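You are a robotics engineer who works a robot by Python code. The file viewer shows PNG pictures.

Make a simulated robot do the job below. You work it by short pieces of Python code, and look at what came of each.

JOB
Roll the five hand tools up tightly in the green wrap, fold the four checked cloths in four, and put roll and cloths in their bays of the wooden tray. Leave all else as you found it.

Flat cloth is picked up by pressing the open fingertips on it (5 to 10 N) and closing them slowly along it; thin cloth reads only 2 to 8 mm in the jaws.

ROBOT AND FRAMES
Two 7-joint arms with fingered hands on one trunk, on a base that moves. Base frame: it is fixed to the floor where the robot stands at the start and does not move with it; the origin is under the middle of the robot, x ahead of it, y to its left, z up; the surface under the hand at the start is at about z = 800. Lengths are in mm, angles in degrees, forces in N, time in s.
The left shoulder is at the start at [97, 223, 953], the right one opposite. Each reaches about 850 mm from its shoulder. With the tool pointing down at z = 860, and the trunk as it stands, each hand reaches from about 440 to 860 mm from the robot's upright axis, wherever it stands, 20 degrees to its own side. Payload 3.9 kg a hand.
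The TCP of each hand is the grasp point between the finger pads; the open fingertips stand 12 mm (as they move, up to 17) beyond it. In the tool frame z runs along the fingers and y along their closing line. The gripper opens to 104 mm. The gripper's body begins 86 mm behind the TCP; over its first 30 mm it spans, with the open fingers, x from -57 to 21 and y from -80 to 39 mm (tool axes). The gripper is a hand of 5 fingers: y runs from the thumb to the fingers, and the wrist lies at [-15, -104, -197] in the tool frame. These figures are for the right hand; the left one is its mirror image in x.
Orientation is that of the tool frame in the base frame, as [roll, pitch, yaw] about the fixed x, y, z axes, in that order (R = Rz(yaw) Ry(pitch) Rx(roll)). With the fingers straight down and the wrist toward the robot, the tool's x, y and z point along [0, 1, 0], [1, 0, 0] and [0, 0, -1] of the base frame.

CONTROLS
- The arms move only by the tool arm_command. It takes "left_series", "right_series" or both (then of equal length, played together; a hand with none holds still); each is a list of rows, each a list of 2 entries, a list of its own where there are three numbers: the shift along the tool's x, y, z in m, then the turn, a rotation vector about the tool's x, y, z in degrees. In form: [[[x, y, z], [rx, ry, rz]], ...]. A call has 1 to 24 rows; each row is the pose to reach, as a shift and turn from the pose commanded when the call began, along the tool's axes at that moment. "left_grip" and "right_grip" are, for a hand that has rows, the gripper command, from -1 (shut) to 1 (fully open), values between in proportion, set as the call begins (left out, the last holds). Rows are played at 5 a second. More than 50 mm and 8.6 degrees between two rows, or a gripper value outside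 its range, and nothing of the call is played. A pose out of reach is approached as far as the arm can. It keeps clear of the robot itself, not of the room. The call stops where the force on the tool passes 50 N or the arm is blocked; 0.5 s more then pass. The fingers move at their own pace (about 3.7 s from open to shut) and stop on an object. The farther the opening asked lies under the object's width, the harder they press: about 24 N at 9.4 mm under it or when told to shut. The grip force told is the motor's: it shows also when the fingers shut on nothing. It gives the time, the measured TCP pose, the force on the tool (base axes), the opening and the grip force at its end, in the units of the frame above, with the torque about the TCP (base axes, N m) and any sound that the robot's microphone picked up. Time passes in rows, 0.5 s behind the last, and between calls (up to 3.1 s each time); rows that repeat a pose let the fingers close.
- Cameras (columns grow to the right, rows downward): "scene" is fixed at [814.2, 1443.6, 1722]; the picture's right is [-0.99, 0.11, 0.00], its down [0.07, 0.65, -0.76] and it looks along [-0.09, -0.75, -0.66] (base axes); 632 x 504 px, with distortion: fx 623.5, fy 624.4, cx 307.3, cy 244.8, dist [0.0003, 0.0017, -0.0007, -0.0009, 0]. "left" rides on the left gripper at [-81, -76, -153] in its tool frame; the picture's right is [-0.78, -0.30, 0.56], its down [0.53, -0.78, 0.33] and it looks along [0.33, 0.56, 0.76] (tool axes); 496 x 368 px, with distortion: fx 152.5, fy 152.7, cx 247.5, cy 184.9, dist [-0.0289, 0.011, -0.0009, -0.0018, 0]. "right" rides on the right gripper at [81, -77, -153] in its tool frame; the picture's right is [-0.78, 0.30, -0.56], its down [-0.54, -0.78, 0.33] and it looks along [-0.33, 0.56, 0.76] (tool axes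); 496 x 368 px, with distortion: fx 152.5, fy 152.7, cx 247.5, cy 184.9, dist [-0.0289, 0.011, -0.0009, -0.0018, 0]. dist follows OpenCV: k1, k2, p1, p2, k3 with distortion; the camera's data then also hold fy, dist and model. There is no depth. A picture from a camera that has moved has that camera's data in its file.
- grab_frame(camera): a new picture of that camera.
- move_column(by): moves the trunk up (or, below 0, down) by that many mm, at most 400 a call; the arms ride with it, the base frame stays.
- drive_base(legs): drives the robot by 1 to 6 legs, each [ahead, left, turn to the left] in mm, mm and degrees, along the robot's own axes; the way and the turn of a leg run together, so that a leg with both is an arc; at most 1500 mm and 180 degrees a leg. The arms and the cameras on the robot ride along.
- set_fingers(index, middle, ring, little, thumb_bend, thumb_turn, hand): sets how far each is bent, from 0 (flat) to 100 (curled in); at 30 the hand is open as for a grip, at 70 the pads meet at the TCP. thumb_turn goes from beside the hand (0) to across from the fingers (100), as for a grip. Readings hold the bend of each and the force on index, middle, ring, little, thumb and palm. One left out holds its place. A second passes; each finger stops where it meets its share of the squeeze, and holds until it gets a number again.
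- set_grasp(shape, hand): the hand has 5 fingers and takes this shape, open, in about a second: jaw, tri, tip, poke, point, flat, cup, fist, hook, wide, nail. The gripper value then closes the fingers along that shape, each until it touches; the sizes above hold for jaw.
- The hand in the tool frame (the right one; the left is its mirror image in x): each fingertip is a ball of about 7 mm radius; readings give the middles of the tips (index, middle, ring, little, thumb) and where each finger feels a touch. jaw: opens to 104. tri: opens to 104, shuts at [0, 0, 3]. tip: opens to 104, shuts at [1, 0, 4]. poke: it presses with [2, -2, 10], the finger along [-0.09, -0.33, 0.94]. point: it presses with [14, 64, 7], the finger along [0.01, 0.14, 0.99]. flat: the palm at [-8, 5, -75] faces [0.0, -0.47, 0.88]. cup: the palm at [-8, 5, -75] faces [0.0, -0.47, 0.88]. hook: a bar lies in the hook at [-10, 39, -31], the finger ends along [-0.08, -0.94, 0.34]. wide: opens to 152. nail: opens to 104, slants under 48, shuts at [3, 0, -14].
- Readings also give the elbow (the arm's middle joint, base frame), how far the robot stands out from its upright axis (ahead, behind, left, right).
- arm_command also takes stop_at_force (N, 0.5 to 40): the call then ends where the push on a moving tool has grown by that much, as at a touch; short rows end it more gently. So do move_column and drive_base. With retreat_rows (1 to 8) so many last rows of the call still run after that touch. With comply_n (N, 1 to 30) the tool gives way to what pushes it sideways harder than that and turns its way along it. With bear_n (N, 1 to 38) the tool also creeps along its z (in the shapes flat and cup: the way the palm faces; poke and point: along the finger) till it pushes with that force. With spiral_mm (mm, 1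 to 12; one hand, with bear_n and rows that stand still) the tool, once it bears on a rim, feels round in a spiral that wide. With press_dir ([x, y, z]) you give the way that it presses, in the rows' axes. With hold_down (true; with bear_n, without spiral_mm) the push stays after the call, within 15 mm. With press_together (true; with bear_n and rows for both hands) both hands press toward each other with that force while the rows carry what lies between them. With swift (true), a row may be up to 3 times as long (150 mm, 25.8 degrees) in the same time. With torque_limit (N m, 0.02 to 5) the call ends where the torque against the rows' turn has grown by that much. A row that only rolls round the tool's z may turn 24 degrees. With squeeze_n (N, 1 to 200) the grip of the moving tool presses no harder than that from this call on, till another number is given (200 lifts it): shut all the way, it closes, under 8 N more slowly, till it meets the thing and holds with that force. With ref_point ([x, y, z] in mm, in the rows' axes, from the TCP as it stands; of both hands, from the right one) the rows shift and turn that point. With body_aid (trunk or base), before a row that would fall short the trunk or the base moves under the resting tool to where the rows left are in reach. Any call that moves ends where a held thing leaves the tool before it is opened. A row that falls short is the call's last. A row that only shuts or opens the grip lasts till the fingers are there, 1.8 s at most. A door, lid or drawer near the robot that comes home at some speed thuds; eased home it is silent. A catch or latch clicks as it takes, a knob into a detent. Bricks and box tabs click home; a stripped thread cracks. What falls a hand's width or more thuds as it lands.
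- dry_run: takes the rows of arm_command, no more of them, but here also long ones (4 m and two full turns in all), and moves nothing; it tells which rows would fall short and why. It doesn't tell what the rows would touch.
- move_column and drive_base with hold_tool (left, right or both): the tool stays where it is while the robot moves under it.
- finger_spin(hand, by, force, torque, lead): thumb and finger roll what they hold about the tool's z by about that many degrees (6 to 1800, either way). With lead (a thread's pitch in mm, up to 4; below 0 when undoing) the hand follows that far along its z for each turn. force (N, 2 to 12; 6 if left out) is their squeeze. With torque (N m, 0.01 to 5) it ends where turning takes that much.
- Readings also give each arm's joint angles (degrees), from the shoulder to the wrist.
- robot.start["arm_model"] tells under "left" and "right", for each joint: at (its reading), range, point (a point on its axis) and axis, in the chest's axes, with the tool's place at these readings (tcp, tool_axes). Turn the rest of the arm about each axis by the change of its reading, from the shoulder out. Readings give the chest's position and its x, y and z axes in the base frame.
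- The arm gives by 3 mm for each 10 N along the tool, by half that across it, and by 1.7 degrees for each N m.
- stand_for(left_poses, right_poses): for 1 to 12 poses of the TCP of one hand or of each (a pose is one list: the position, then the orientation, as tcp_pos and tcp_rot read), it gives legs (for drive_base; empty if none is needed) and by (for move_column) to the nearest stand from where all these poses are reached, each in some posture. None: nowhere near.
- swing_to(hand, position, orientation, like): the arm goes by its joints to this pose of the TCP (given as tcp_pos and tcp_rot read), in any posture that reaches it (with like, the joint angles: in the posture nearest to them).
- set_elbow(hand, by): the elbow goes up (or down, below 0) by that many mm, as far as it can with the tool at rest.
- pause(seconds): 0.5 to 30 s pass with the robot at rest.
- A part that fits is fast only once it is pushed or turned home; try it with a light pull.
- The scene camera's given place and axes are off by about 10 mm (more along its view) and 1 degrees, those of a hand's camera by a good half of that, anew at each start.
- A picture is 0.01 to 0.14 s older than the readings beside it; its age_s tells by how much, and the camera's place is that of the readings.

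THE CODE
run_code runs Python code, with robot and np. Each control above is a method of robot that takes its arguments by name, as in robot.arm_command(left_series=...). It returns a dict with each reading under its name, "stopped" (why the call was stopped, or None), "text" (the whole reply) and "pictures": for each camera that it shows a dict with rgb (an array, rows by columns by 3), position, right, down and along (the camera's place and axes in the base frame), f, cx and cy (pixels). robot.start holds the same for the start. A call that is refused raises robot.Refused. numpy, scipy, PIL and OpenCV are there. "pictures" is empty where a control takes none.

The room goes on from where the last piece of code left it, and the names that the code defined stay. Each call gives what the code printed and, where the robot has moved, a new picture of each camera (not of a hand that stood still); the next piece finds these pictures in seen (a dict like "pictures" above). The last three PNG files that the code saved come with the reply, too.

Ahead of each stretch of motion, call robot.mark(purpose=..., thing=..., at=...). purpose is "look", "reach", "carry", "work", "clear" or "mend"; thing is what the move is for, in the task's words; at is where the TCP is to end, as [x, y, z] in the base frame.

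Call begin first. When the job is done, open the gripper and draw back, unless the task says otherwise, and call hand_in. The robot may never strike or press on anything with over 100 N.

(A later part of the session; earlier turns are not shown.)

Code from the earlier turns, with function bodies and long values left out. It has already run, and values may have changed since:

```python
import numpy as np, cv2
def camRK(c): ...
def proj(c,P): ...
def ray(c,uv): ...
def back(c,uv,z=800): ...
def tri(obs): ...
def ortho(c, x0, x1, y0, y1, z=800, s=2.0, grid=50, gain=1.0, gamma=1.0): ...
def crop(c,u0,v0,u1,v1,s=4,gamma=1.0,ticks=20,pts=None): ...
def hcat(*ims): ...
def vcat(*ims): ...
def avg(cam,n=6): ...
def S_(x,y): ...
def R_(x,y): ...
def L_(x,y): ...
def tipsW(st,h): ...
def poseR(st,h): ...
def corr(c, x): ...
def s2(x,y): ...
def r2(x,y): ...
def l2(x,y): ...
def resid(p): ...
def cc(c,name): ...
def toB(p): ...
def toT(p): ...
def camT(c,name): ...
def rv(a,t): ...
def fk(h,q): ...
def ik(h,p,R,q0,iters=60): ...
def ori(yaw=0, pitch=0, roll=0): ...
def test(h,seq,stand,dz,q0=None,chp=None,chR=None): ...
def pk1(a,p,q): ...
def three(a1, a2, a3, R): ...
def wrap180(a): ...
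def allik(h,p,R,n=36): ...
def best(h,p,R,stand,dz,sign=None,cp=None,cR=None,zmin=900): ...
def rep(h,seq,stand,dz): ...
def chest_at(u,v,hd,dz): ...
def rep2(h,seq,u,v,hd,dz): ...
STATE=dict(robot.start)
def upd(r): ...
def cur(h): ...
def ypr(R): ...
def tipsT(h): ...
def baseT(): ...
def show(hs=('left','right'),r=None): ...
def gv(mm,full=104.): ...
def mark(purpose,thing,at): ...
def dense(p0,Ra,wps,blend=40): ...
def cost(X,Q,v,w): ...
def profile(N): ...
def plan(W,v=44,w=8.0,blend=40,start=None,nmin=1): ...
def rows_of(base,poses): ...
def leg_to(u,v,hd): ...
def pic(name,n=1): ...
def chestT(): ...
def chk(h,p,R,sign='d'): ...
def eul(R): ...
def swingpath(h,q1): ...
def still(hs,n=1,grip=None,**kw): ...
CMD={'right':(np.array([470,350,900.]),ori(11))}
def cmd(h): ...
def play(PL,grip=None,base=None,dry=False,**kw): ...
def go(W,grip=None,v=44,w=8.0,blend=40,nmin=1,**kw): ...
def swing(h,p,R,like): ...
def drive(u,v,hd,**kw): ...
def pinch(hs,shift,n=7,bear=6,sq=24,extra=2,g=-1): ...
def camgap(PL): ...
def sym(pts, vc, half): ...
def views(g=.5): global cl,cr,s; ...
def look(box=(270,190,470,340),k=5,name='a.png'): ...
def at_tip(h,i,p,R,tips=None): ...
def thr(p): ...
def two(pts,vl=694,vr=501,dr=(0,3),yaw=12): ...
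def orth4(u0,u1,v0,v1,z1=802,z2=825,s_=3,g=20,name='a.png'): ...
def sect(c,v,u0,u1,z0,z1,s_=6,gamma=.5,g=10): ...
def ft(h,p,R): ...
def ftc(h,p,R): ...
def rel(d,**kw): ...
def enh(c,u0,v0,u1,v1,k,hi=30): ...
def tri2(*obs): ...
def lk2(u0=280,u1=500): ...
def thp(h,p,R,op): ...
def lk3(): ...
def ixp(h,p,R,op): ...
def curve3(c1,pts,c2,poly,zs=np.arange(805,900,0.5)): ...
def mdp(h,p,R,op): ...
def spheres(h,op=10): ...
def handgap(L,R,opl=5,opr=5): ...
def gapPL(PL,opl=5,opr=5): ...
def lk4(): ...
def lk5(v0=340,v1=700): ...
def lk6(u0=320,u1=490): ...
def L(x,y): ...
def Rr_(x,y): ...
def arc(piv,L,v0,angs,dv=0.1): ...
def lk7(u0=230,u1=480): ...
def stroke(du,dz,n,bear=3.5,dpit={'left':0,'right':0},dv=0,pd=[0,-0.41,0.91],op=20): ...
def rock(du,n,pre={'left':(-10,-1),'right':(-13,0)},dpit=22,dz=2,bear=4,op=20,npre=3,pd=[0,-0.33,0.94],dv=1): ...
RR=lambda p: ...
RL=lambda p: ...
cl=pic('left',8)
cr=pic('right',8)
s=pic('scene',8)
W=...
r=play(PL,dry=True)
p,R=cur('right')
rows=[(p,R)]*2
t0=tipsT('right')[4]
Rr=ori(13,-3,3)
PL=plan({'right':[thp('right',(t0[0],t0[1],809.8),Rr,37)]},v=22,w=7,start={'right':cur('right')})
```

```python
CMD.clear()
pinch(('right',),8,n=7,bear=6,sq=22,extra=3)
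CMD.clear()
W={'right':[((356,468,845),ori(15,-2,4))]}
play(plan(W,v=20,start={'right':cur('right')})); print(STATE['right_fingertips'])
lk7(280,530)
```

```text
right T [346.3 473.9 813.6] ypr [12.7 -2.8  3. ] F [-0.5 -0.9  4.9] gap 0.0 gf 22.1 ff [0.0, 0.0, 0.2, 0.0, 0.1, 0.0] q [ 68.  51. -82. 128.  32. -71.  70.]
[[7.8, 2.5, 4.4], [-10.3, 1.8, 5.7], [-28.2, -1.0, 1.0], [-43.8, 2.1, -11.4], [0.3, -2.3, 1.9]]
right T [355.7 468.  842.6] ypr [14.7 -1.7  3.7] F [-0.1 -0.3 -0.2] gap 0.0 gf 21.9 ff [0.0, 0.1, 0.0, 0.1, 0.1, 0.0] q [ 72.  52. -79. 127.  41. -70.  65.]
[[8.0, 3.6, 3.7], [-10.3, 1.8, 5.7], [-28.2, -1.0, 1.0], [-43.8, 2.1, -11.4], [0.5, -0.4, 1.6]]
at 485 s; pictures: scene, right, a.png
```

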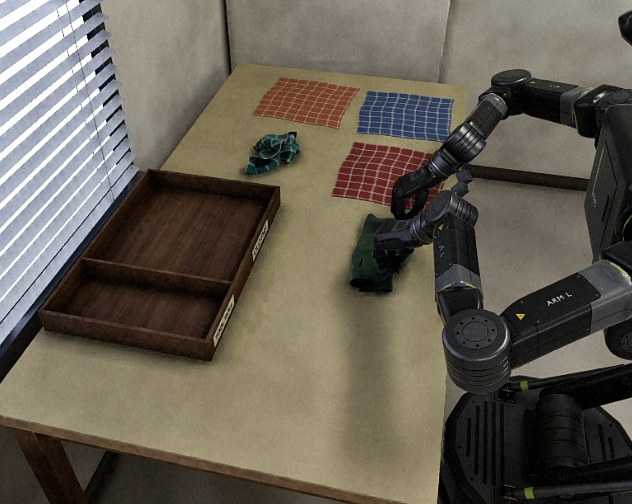

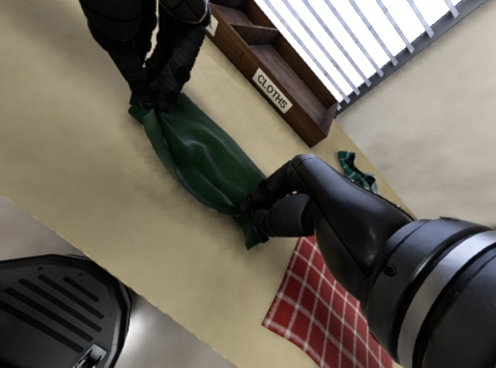

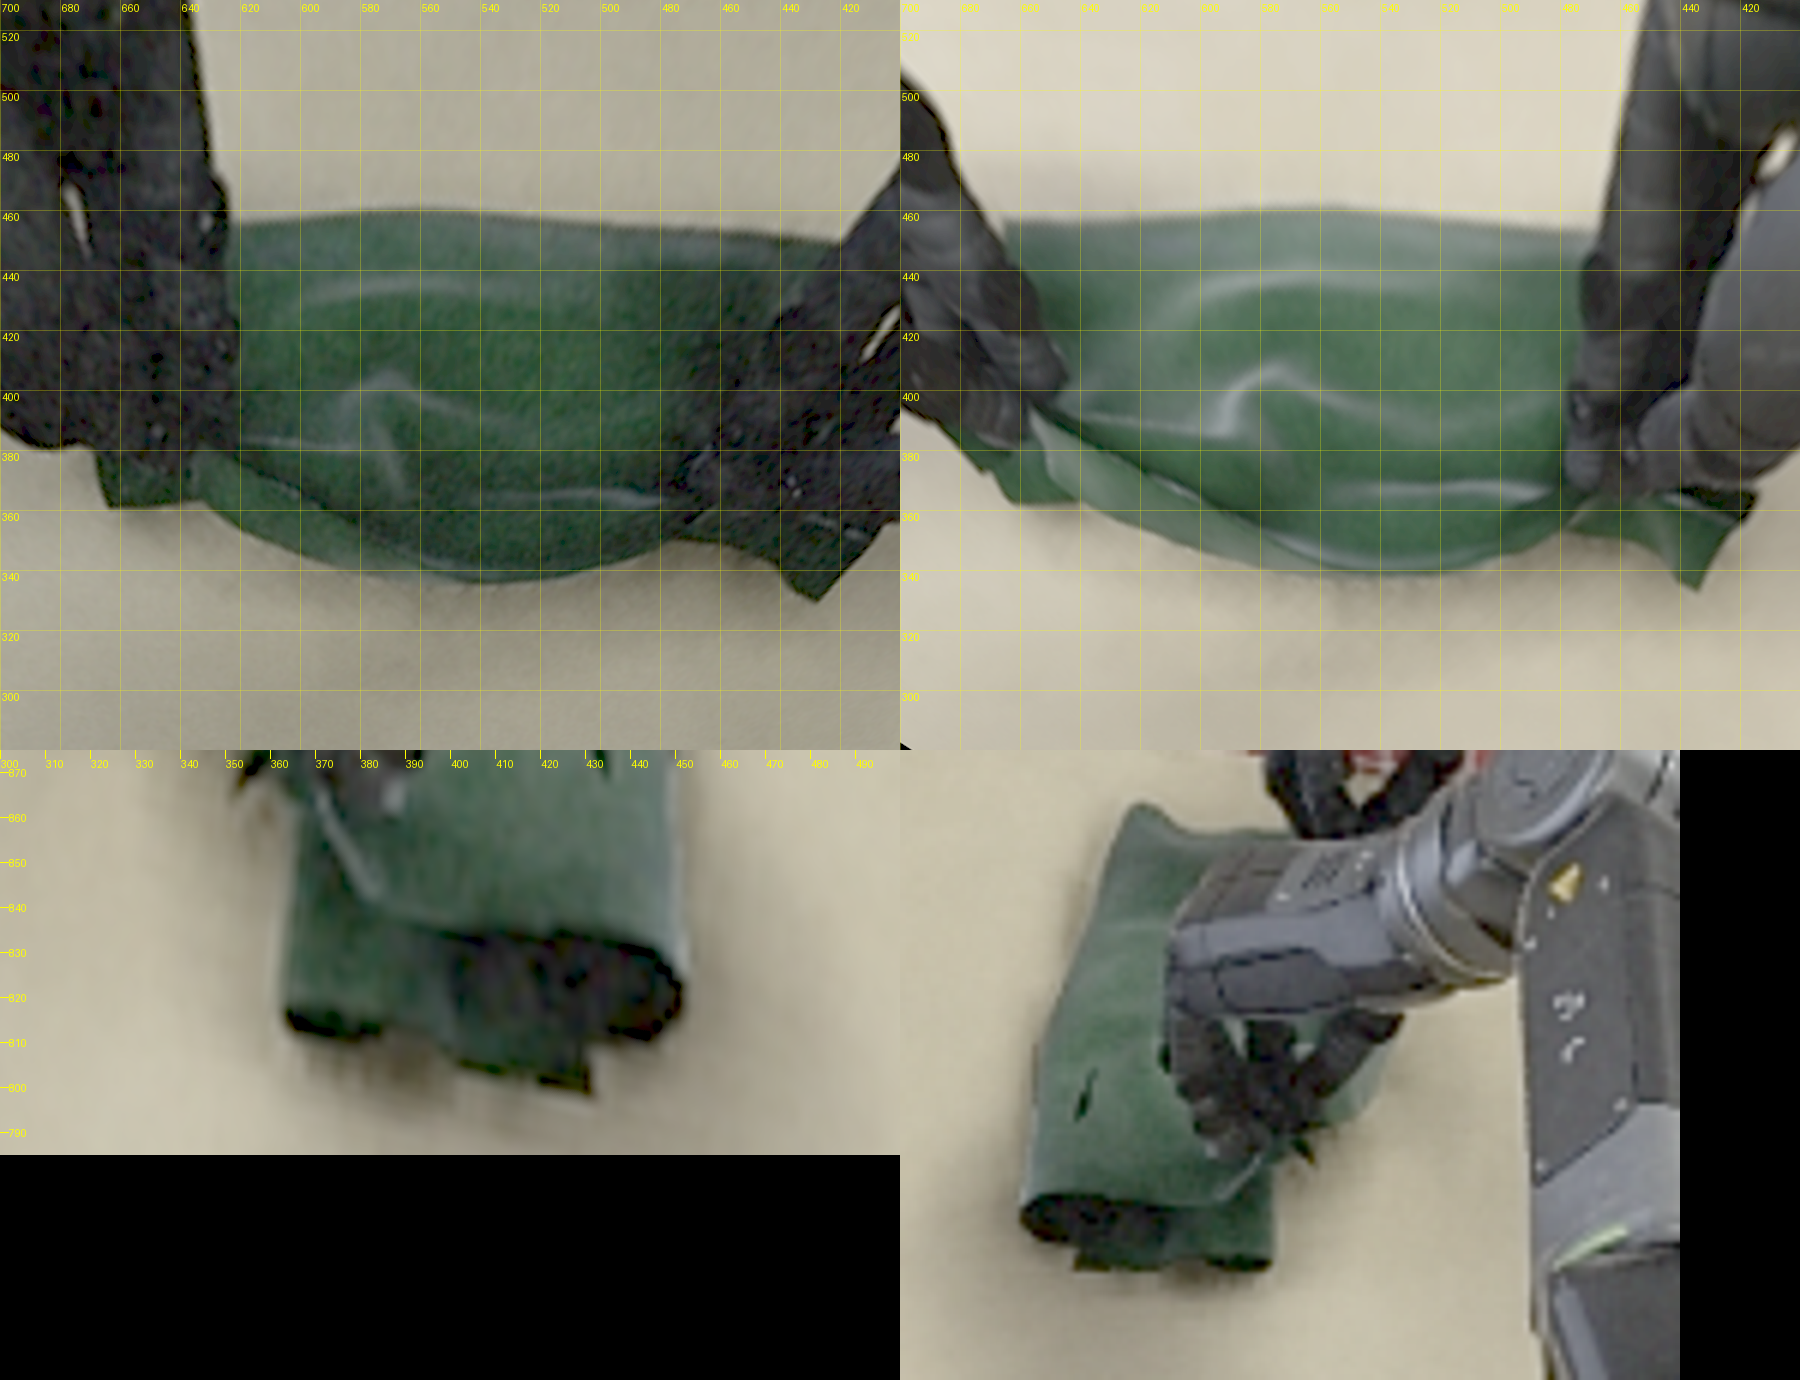

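```python
RR=lambda p:ori(15,p,4); RL=lambda p:ori(-12,p,-4)
W={'right':[((386,462,898),RR(-2)),((444,458,930),RR(-2))],
   'left':[((388,633,904),ori(-15,-2,-5)),((442,638,936),RL(-2))]}
PL=plan(W,v=24,start={h:cmd(h) for h in W}); print(len(PL['left']),gapPL(PL,0,0))
mark('mend','green wrap (gather the tools)',(444,458,930))
play(PL,squeeze_n=15); print(STATE['left_fingertips'],STATE['right_fingertips'])
lk6(330,520)
```

```text
7 (np.float64(36.4), 34, 34)
right T [443.6 458.  927.6] ypr [14.8 -2.   3.8] F [-0.4  0.1  0.1] gap 0.0 gf 15.2 ff [0.0, 0.1, 0.0, 0.1, 0.0, 0.1] q [ 84.  47. -74. 110.  58. -71.  50.]
left T [441.4 637.5 936. ] ypr [-12.5  -2.   -4. ] F [0.  0.  0.2] gap 0.0 gf 15.0 ff [0.0, 0.1, 0.0, 0.0, 0.1, 0.1] q [ 87.  30. -77. 106.  53. -78.  64.]
[[-3.2, 4.2, 4.4], [11.8, 5.2, 7.2], [26.2, -0.8, 1.0], [43.2, 1.4, -11.9], [3.4, -1.8, 0.8]] [[3.6, 5.6, 5.0], [-11.1, -1.4, 3.5], [-28.2, -1.0, 1.0], [-43.8, 2.1, -11.4], [-2.4, -1.5, 2.5]]
at 487 s; pictures: scene, right, left, a.png
```

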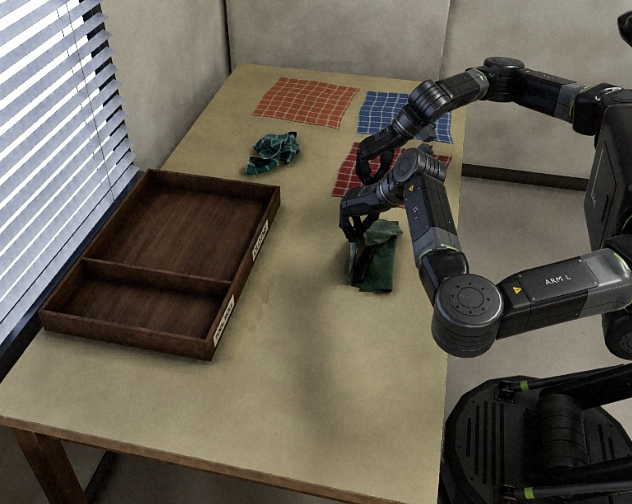

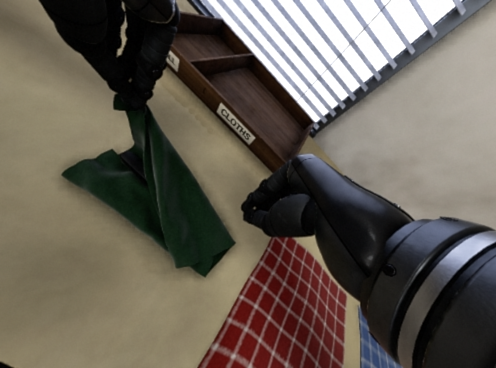

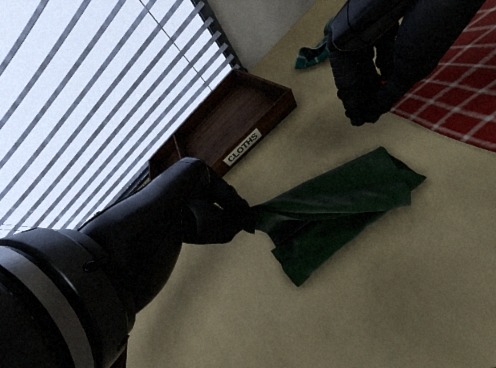

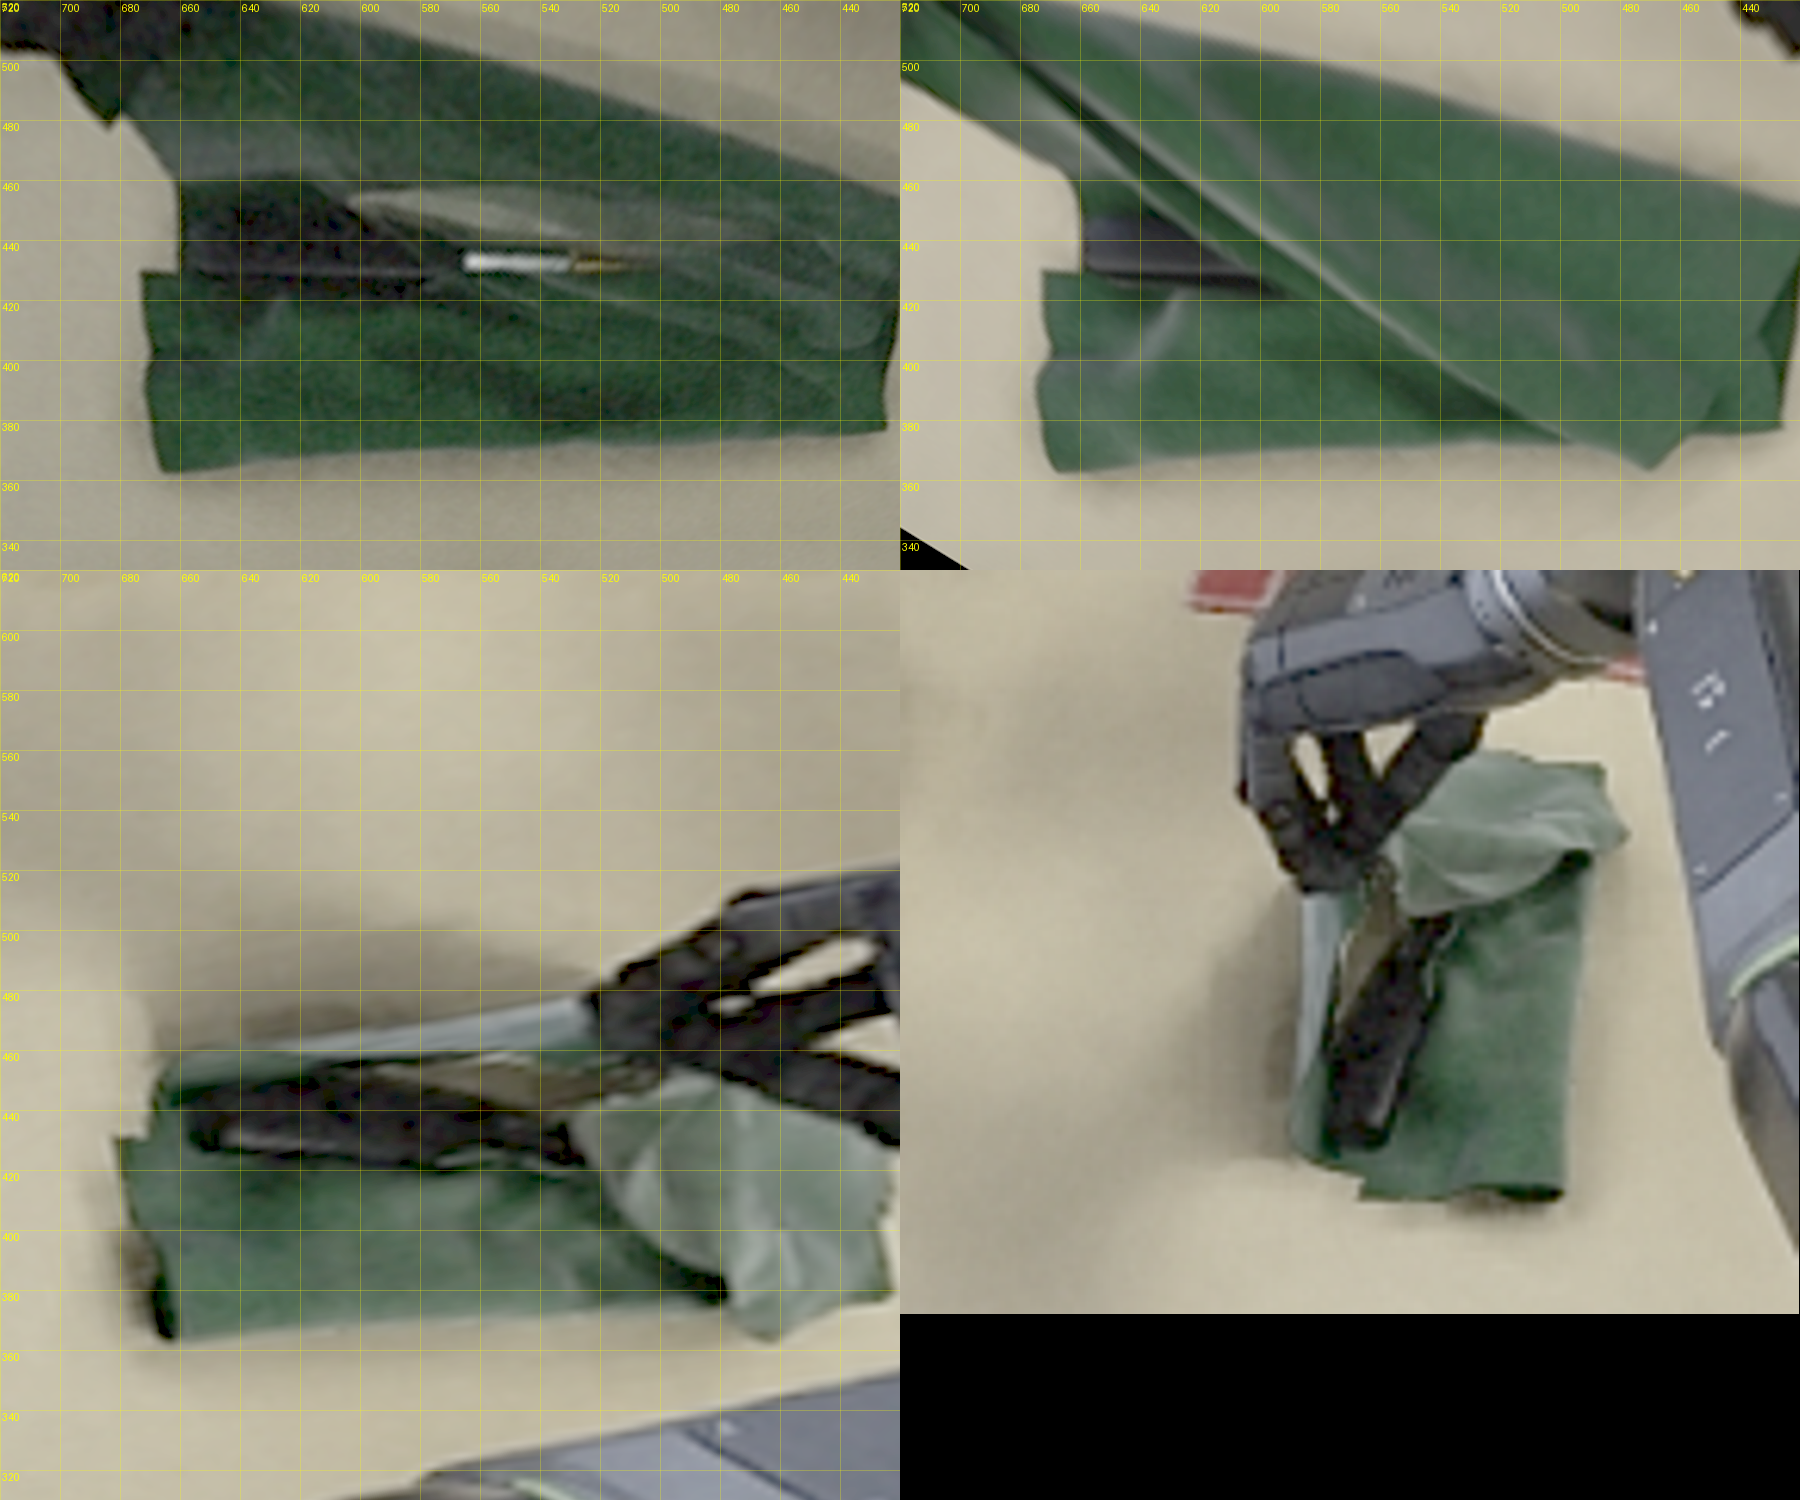

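```python
cl=pic('left',8); cr=pic('right',8); s=pic('scene',8); show()
vcat(hcat(crop(cl,250,140,430,270,s=5,gamma=.4,ticks=10),crop(cr,90,130,240,290,s=5,gamma=.42,ticks=10)),crop(s,345,212,415,270,s=12,gamma=.45,ticks=10)).save('a.png')
```

```text
left T [441.4 637.5 936. ] ypr [-12.5  -2.   -4. ] F [0.  0.  0.2] gap 0.0 gf 15.0 ff [0.0, 0.1, 0.0, 0.0, 0.1, 0.1] q [ 87.  30. -77. 106.  53. -78.  64.]
right T [443.6 458.  927.6] ypr [14.8 -2.   3.8] F [-0.4  0.1  0.1] gap 0.0 gf 15.2 ff [0.0, 0.1, 0.0, 0.1, 0.0, 0.1] q [ 84.  47. -74. 110.  58. -71.  50.]
at 491 s; pictures: a.png
```

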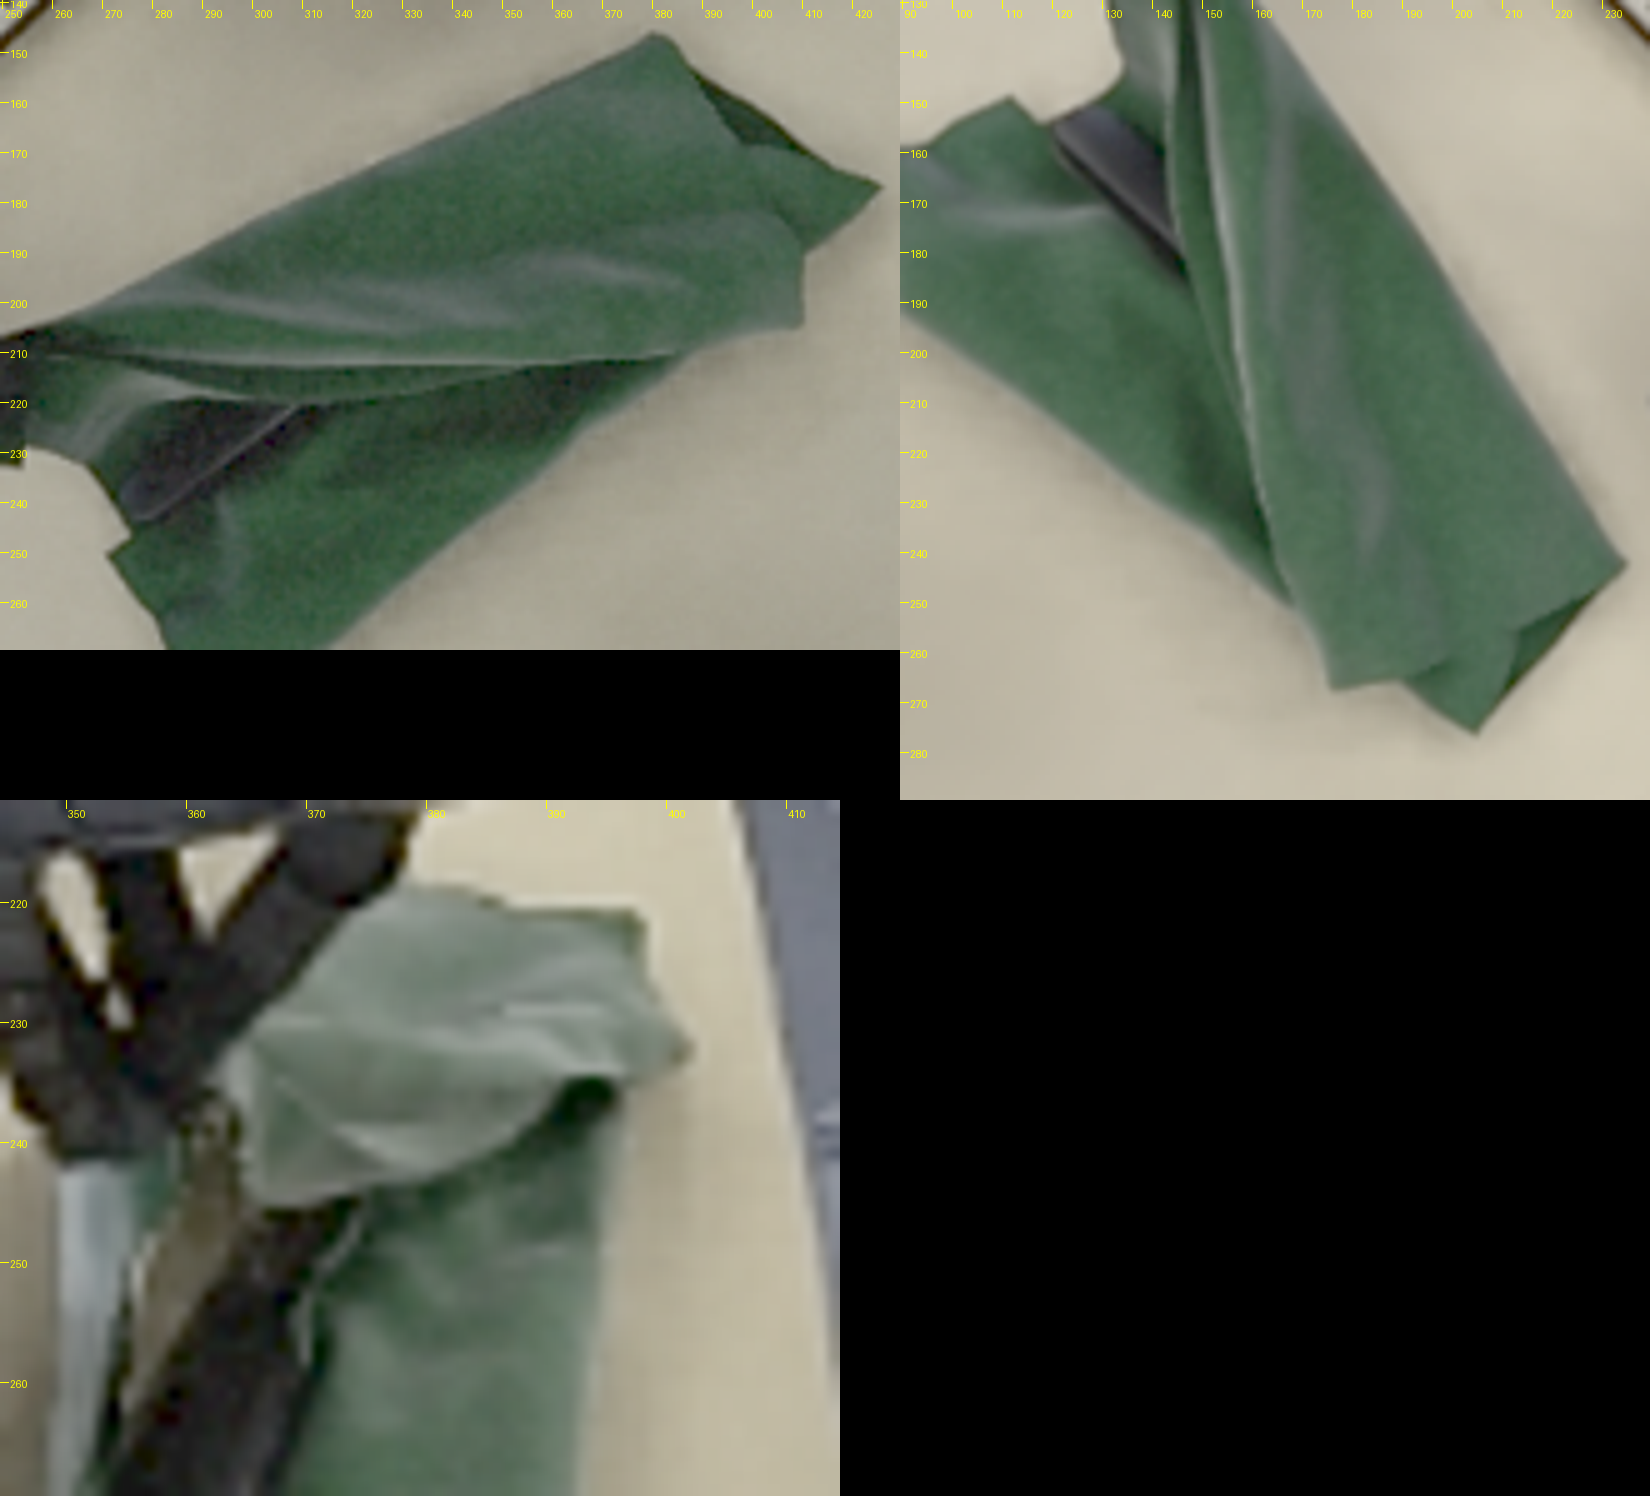

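```python
print(tri2((cl,410.5,205),(cr,176,267.5)))
poly=[(176,267.5),(172,257),(167,248),(163,236),(160,222),(157.5,205),(154,185),(151,160),(149.5,135)]
print('ridge'); E=curve3(cl,[(400,205.7),(387,209.7),(375,211.3),(360,212.2),(345,212.5),(330,212.5),(315,212.7),(300,212.5),(280,211.7)],cr,poly,zs=np.arange(798,950,0.5))
print('lower edge'); curve3(cl,[(350,214.5),(335,218),(320,220),(300,219.5)],cr,[(160,222),(156,210),(151,197),(147,185),(144,172),(143.5,158),(145,140)],zs=np.arange(798,950,0.5));
```

```text
(array([361.5, 471.4, 815.7]), [0.7, 0.7])
ridge
(400, 205.7) [366.7 481.9 821. ] 0.02
(387, 209.7) [371.9 495.8 820. ] 0.01
(375, 211.3) [377.7 511.1 832.5] 0.0
(360, 212.2) [386.3 527.  842.5] 0.02
(345, 212.5) [395.9 541.9 850. ] 0.02
(330, 212.5) [405.5 556.9 859.5] 0.0
(315, 212.7) [415.3 572.2 868. ] 0.02
(300, 212.5) [425.8 587.2 876. ] 0.01
(280, 211.7) [441.1 607.4 886. ] 0.0
lower edge
(350, 214.5) [392.7 536.7 835.5] 0.01
(335, 218) [401.8 554.2 832. ] 0.0
(320, 220) [409. 573. 847.] 0.01
(300, 219.5) [419.8 593.6 871.5] 0.02
at 491 s; pictures: none, as the robot has not moved
```

```python
Rr=ori(14,-20,3)
W={'left':[((388,634,905),ori(-16,-2,-5)),((345,628,850),ori(-18,-2,-6))],'right':[thp('right',(380,450,895),ori(15,-10,3),38),thp('right',(332,452,850),Rr,38)]}
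PL=plan(W,v=30,blend=25,start={h:cmd(h) for h in W}); print(len(PL['left']),gapPL(PL,0,38)); r=play(PL,dry=True)
if 'every row' in r['text'] and gapPL(PL,0,38)[0]>15:
    mark('mend','green wrap (slipped corner)',W['right'][-1][0])
    play(PL,grip={'right':gv(38)})
    print(STATE['left_fingertips'])
    lk7(280,530)
```

```text
6 (np.float64(40.0), 34, 34)
dry 6 every row is in reach
left fingertips at the last pose, as now bent (base frame): [[522.0, 486.0, 846.0], [533.0, 496.0, 842.0], [538.0, 512.0, 847.0], [549.0, 525.0, 857.0], [523.0, 494.0, 848.0]]
right fingertips at the last pose, as now bent (base frame): [[483.0, 333.0, 857.0], [482.0, 315.0, 858.0], [481.0, 298.0, 859.0], [478.0, 282.0, 871.0], [474.0, 324.0, 856.0]]
left T [344.4 627.4 849.8] ypr [-18.1  -2.2  -6.1] F [ 0.3 -0.1  0.2] gap 0.0 gf 14.7 ff [0.0, 0.0, 0.0, 0.0, 0.1, 0.0] q [ 75.  36. -84. 124.  39. -76.  74.]
right T [355.  457.6 859.5] ypr [ 14.2 -19.9   2.7] F [-0.8 -0.2 -0.6] gap 36.8 gf 0.1 ff [0.1, 0.0, 0.0, 0.0, 0.0, 0.1] q [ 63.  59. -79. 136.  14. -64.  75.]
[[-3.3, 2.3, 4.1], [12.8, 4.6, 7.2], [26.2, -0.8, 1.0], [43.2, 1.4, -11.9], [3.7, -1.0, 1.2]]
at 494 s; pictures: scene, right, left, a.png
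```

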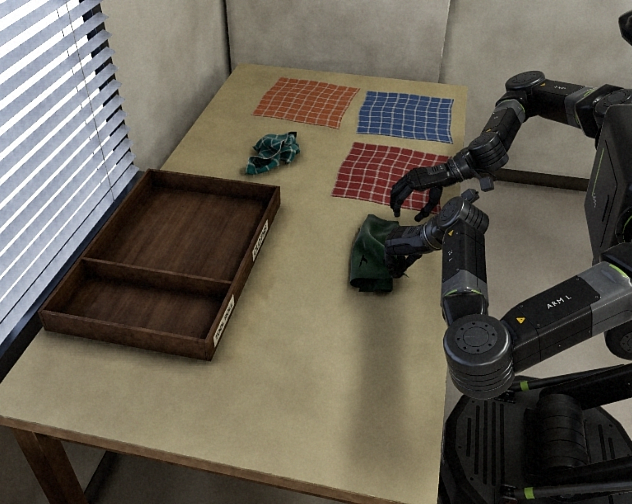

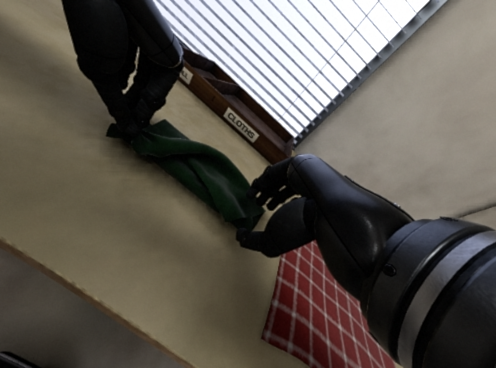

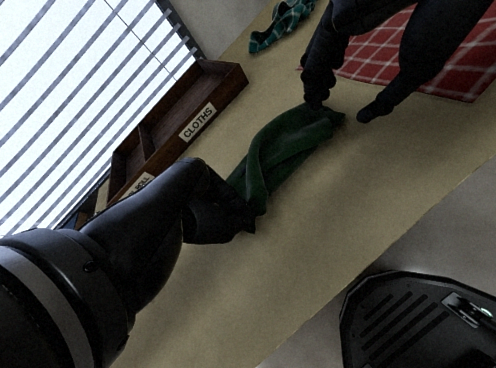

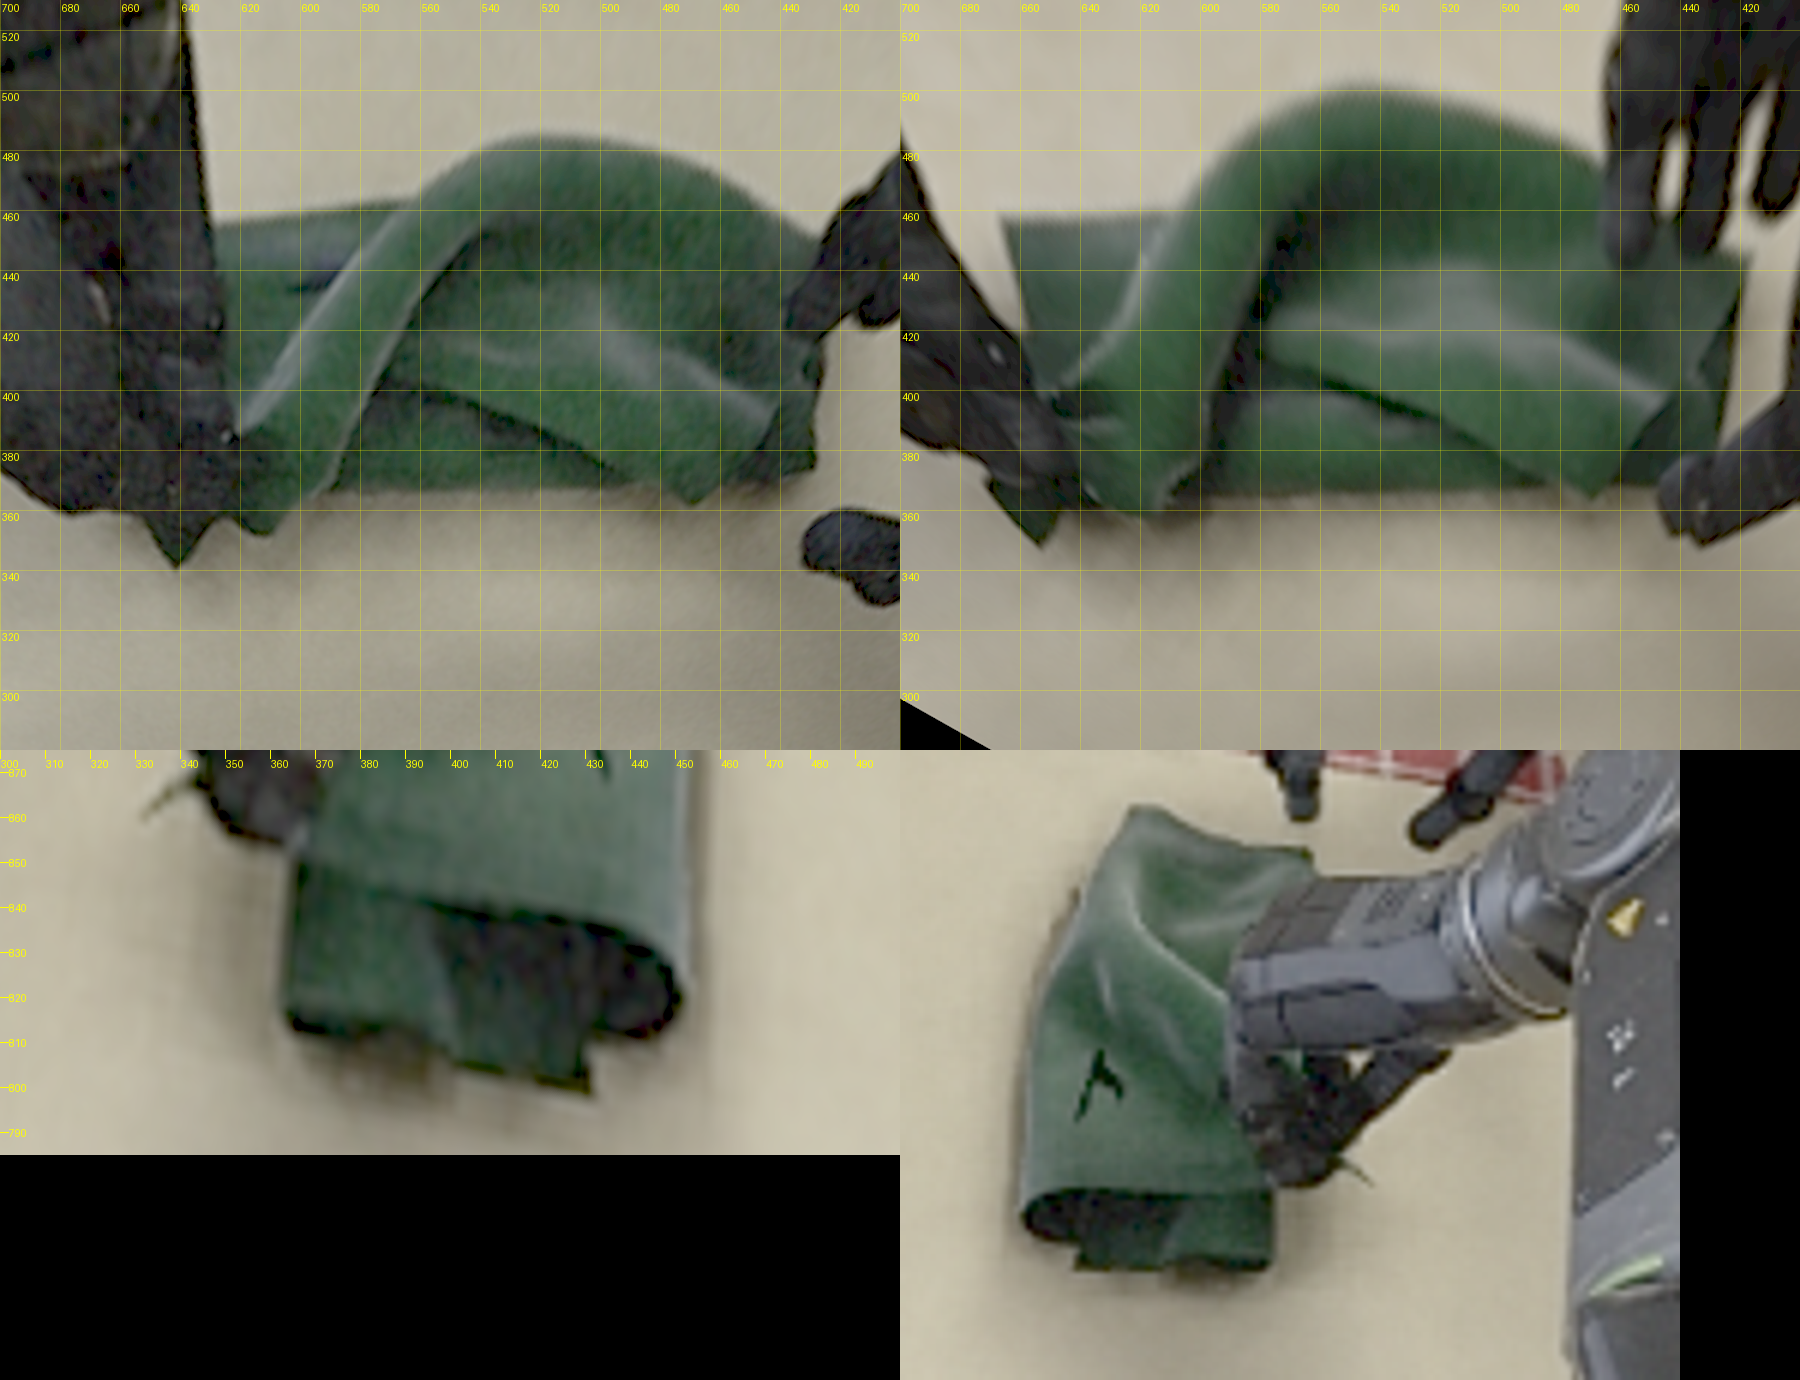

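```python
W={'left':[((378,634,902),ori(-16,-2,-5)),((428,639,936),ori(-14,-2,-4))]}
PL=plan(W,v=30,blend=25,start={h:cmd(h) for h in W}); print(len(PL['left']),gapPL(PL,0,38))
mark('mend','green wrap (slipped corner)',(428,639,936))
play(PL); print(STATE['left_fingertips'])
cl=pic('left',8); cr=pic('right',8); s=pic('scene',8)
vcat(hcat(crop(cl,240,130,420,270,s=5,gamma=.4,ticks=10),crop(cr,120,110,300,250,s=5,gamma=.42,ticks=10)),crop(s,345,205,415,270,s=12,gamma=.45,ticks=10)).save('a.png')
```

```text
6 (np.float64(64.4), 34, 34)
left T [427.3 638.5 935.8] ypr [-14.3  -1.8  -4.3] F [-0.2  0.2  0.2] gap 0.0 gf 15.4 ff [0.1, 0.0, 0.0, 0.0, 0.0, 0.0] q [ 86.  32. -77. 109.  53. -78.  63.]
[[-3.3, 2.3, 4.1], [12.8, 4.6, 7.2], [26.2, -0.8, 1.0], [43.2, 1.4, -11.9], [3.7, -1.0, 1.2]]
at 496 s; pictures: scene, left, a.png
```

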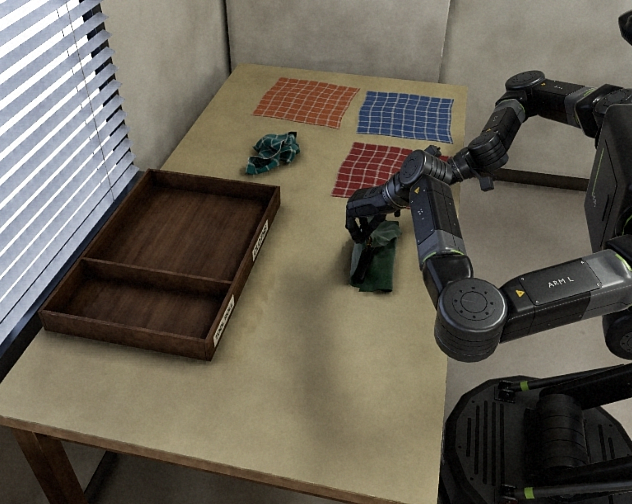

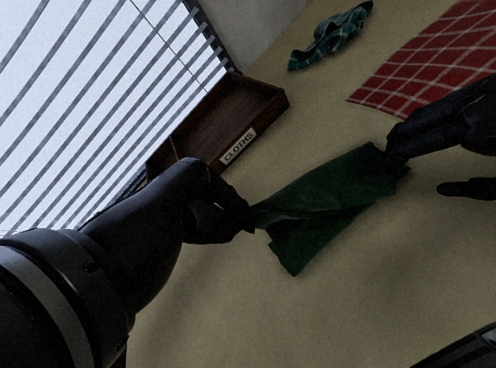

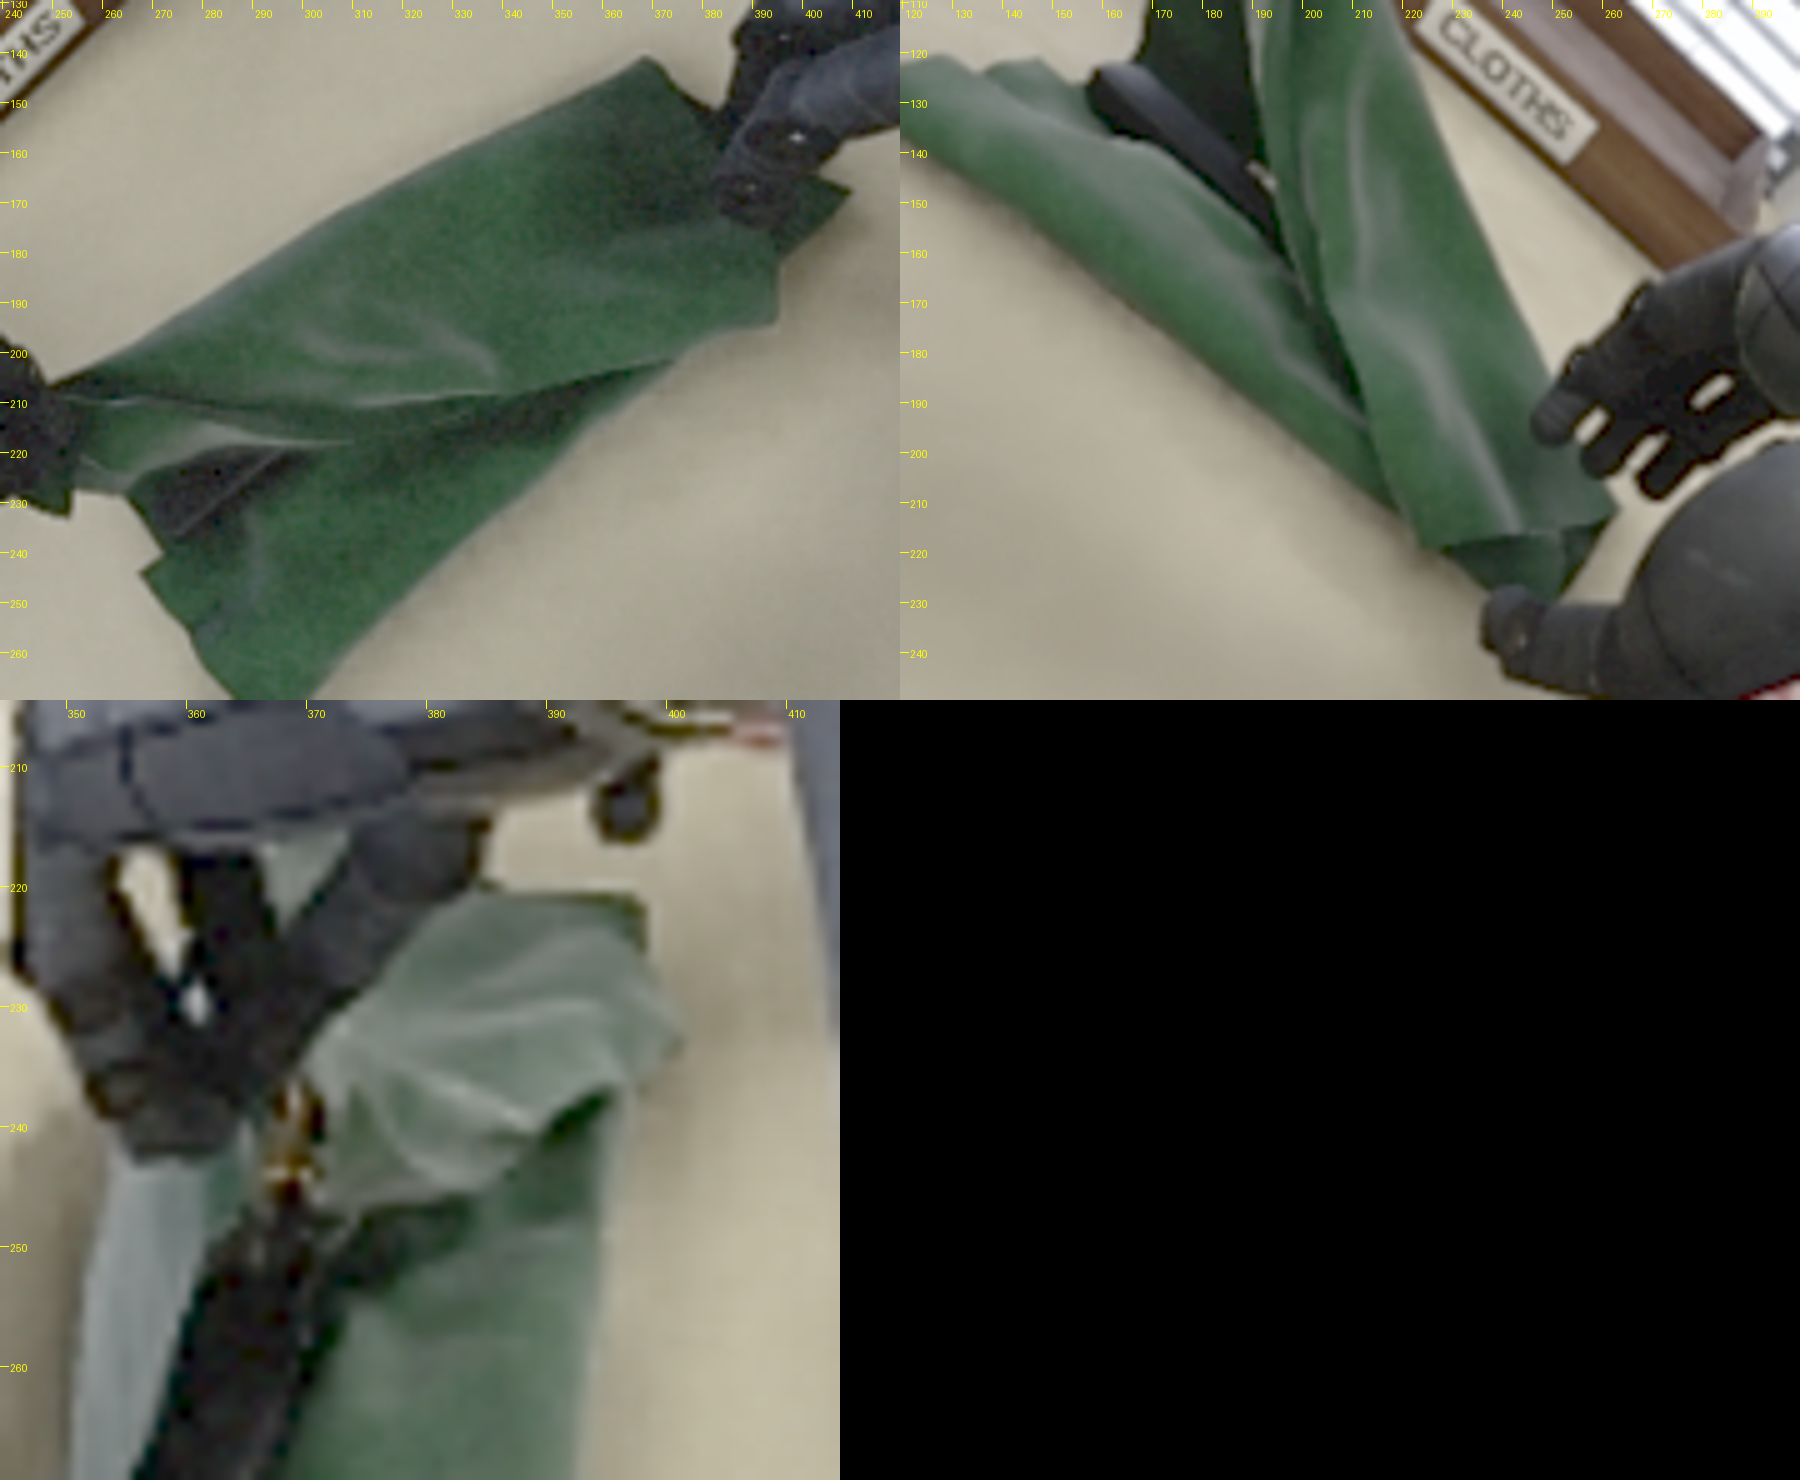

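```python
print(tri2((cl,395.5,194),(cr,224,219.3)))
poly=[(224,219.3),(219.5,211),(215,202),(212,191),(207.5,177),(204,164),(201,148),(200,132),(201,112)]
print('ridge'); E=curve3(cl,[(384,196.7),(374,201.3),(360,204),(345,207.3),(330,208.7),(315,210),(300,211.5),(280,210.5)],cr,poly,zs=np.arange(798,950,0.5))
print('lower edge'); curve3(cl,[(320,217),(305,218),(290,217.7),(278,219)],cr,[(205,177),(201,168),(196,156),(193,143),(191,128),(189,112)],zs=np.arange(798,950,0.5));
print('side'); curve3(cr,[(230,218.3),(238,216.7),(246,216),(255,215)],cl,[(395.5,194),(395.5,182),(393,177),(385,174.5),(383,160),(381,151),(369,141)],zs=np.arange(798,880,0.5));
print('flap top'); curve3(cr,[(162,137),(172,139.5),(185,151),(197,163)],s,[(370,262),(371,254),(374,248),(376,246)],zs=np.arange(798,880,0.5));
```

```text
(array([361.9, 472.2, 815.8]), [0.2, 0.2])
ridge
(384, 196.7) [368.4 483.9 815.5] 0.07
(374, 201.3) [370.9 500.4 824. ] 0.03
(360, 204) [378.3 517.8 832.5] 0.01
(345, 207.3) [385.7 537.  842.5] 0.05
(330, 208.7) [395.4 553.6 850.5] 0.01
(315, 210) [403.2 571.  865.5] 0.02
(300, 211.5) [405.5 588.  893.5] 0.82
(280, 210.5) [431.9 608.1 877.5] 5.99
lower edge
(320, 217) [394.1 572.4 856.5] 0.01
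(305, 218) [403.  588.8 868. ] 0.02
(290, 217.7) [415.2 604.1 874. ] 0.02
(278, 219) [428.  619.6 868. ] 4.03
side
(230, 218.3) [366.8 466.6 819.5] 0.12
(238, 216.7) [375.8 458.4 823. ] 0.07
(246, 216) [398.7 444.7 813. ] 0.13
(255, 215) [412.2 432.  815.5] 0.03
flap top
(162, 137) [402.5 622.2 822. ] 9.81
(172, 139.5) [412.3 612.3 823. ] 4.32
(185, 151) [420.2 589.5 816. ] 0.01
(197, 163) [422.2 563.2 811.5] 0.07
at 496 s; pictures: none, as the robot has not moved
```

```python
Rr=ori(2,-48,0)
W={'right':[thp('right',(335,500,850),ori(8,-38,2),60),thp('right',(352,538,833),Rr,70),thp('right',(372,538,832),Rr,70)]}
PL=plan(W,v=30,blend=14,start={'right':cmd('right')}); print(len(PL['right']),gapPL(PL,0,70)); r=play(PL,dry=True)
pe,Re=thp('right',(405,536,832),Rr,70); print(pe,handgap(cmd('left'),(pe,Re),0,70))
S=spheres('right',70); X=pe+S[:,:3]@Re.T; lo=X[:,2]-S[:,3]; i=np.argsort(lo)[:8]; print(np.c_[X[i],S[i,3],lo[i]].round())
```

```text
7 (np.float64(66.2), 0, 1)
dry 7 every row is in reach
right fingertips at the last pose, as now bent (base frame): [[566.0, 390.0, 880.0], [561.0, 373.0, 880.0], [555.0, 358.0, 882.0], [542.0, 346.0, 893.0], [530.0, 394.0, 842.0]]
[431.5 536.6 866. ] (np.float64(63.9), 1, 2)
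[[405. 536. 832.   8. 824.]
 [381. 535. 837.  11. 826.]
 [355. 534. 848.  14. 834.]
 [336. 533. 868.  18. 850.]
 [216. 514. 920.  48. 872.]
 [319. 533. 898.  24. 874.]
 [245. 515. 927.  42. 885.]
 [463. 546. 895.   8. 887.]]
at 496 s; pictures: scene
```

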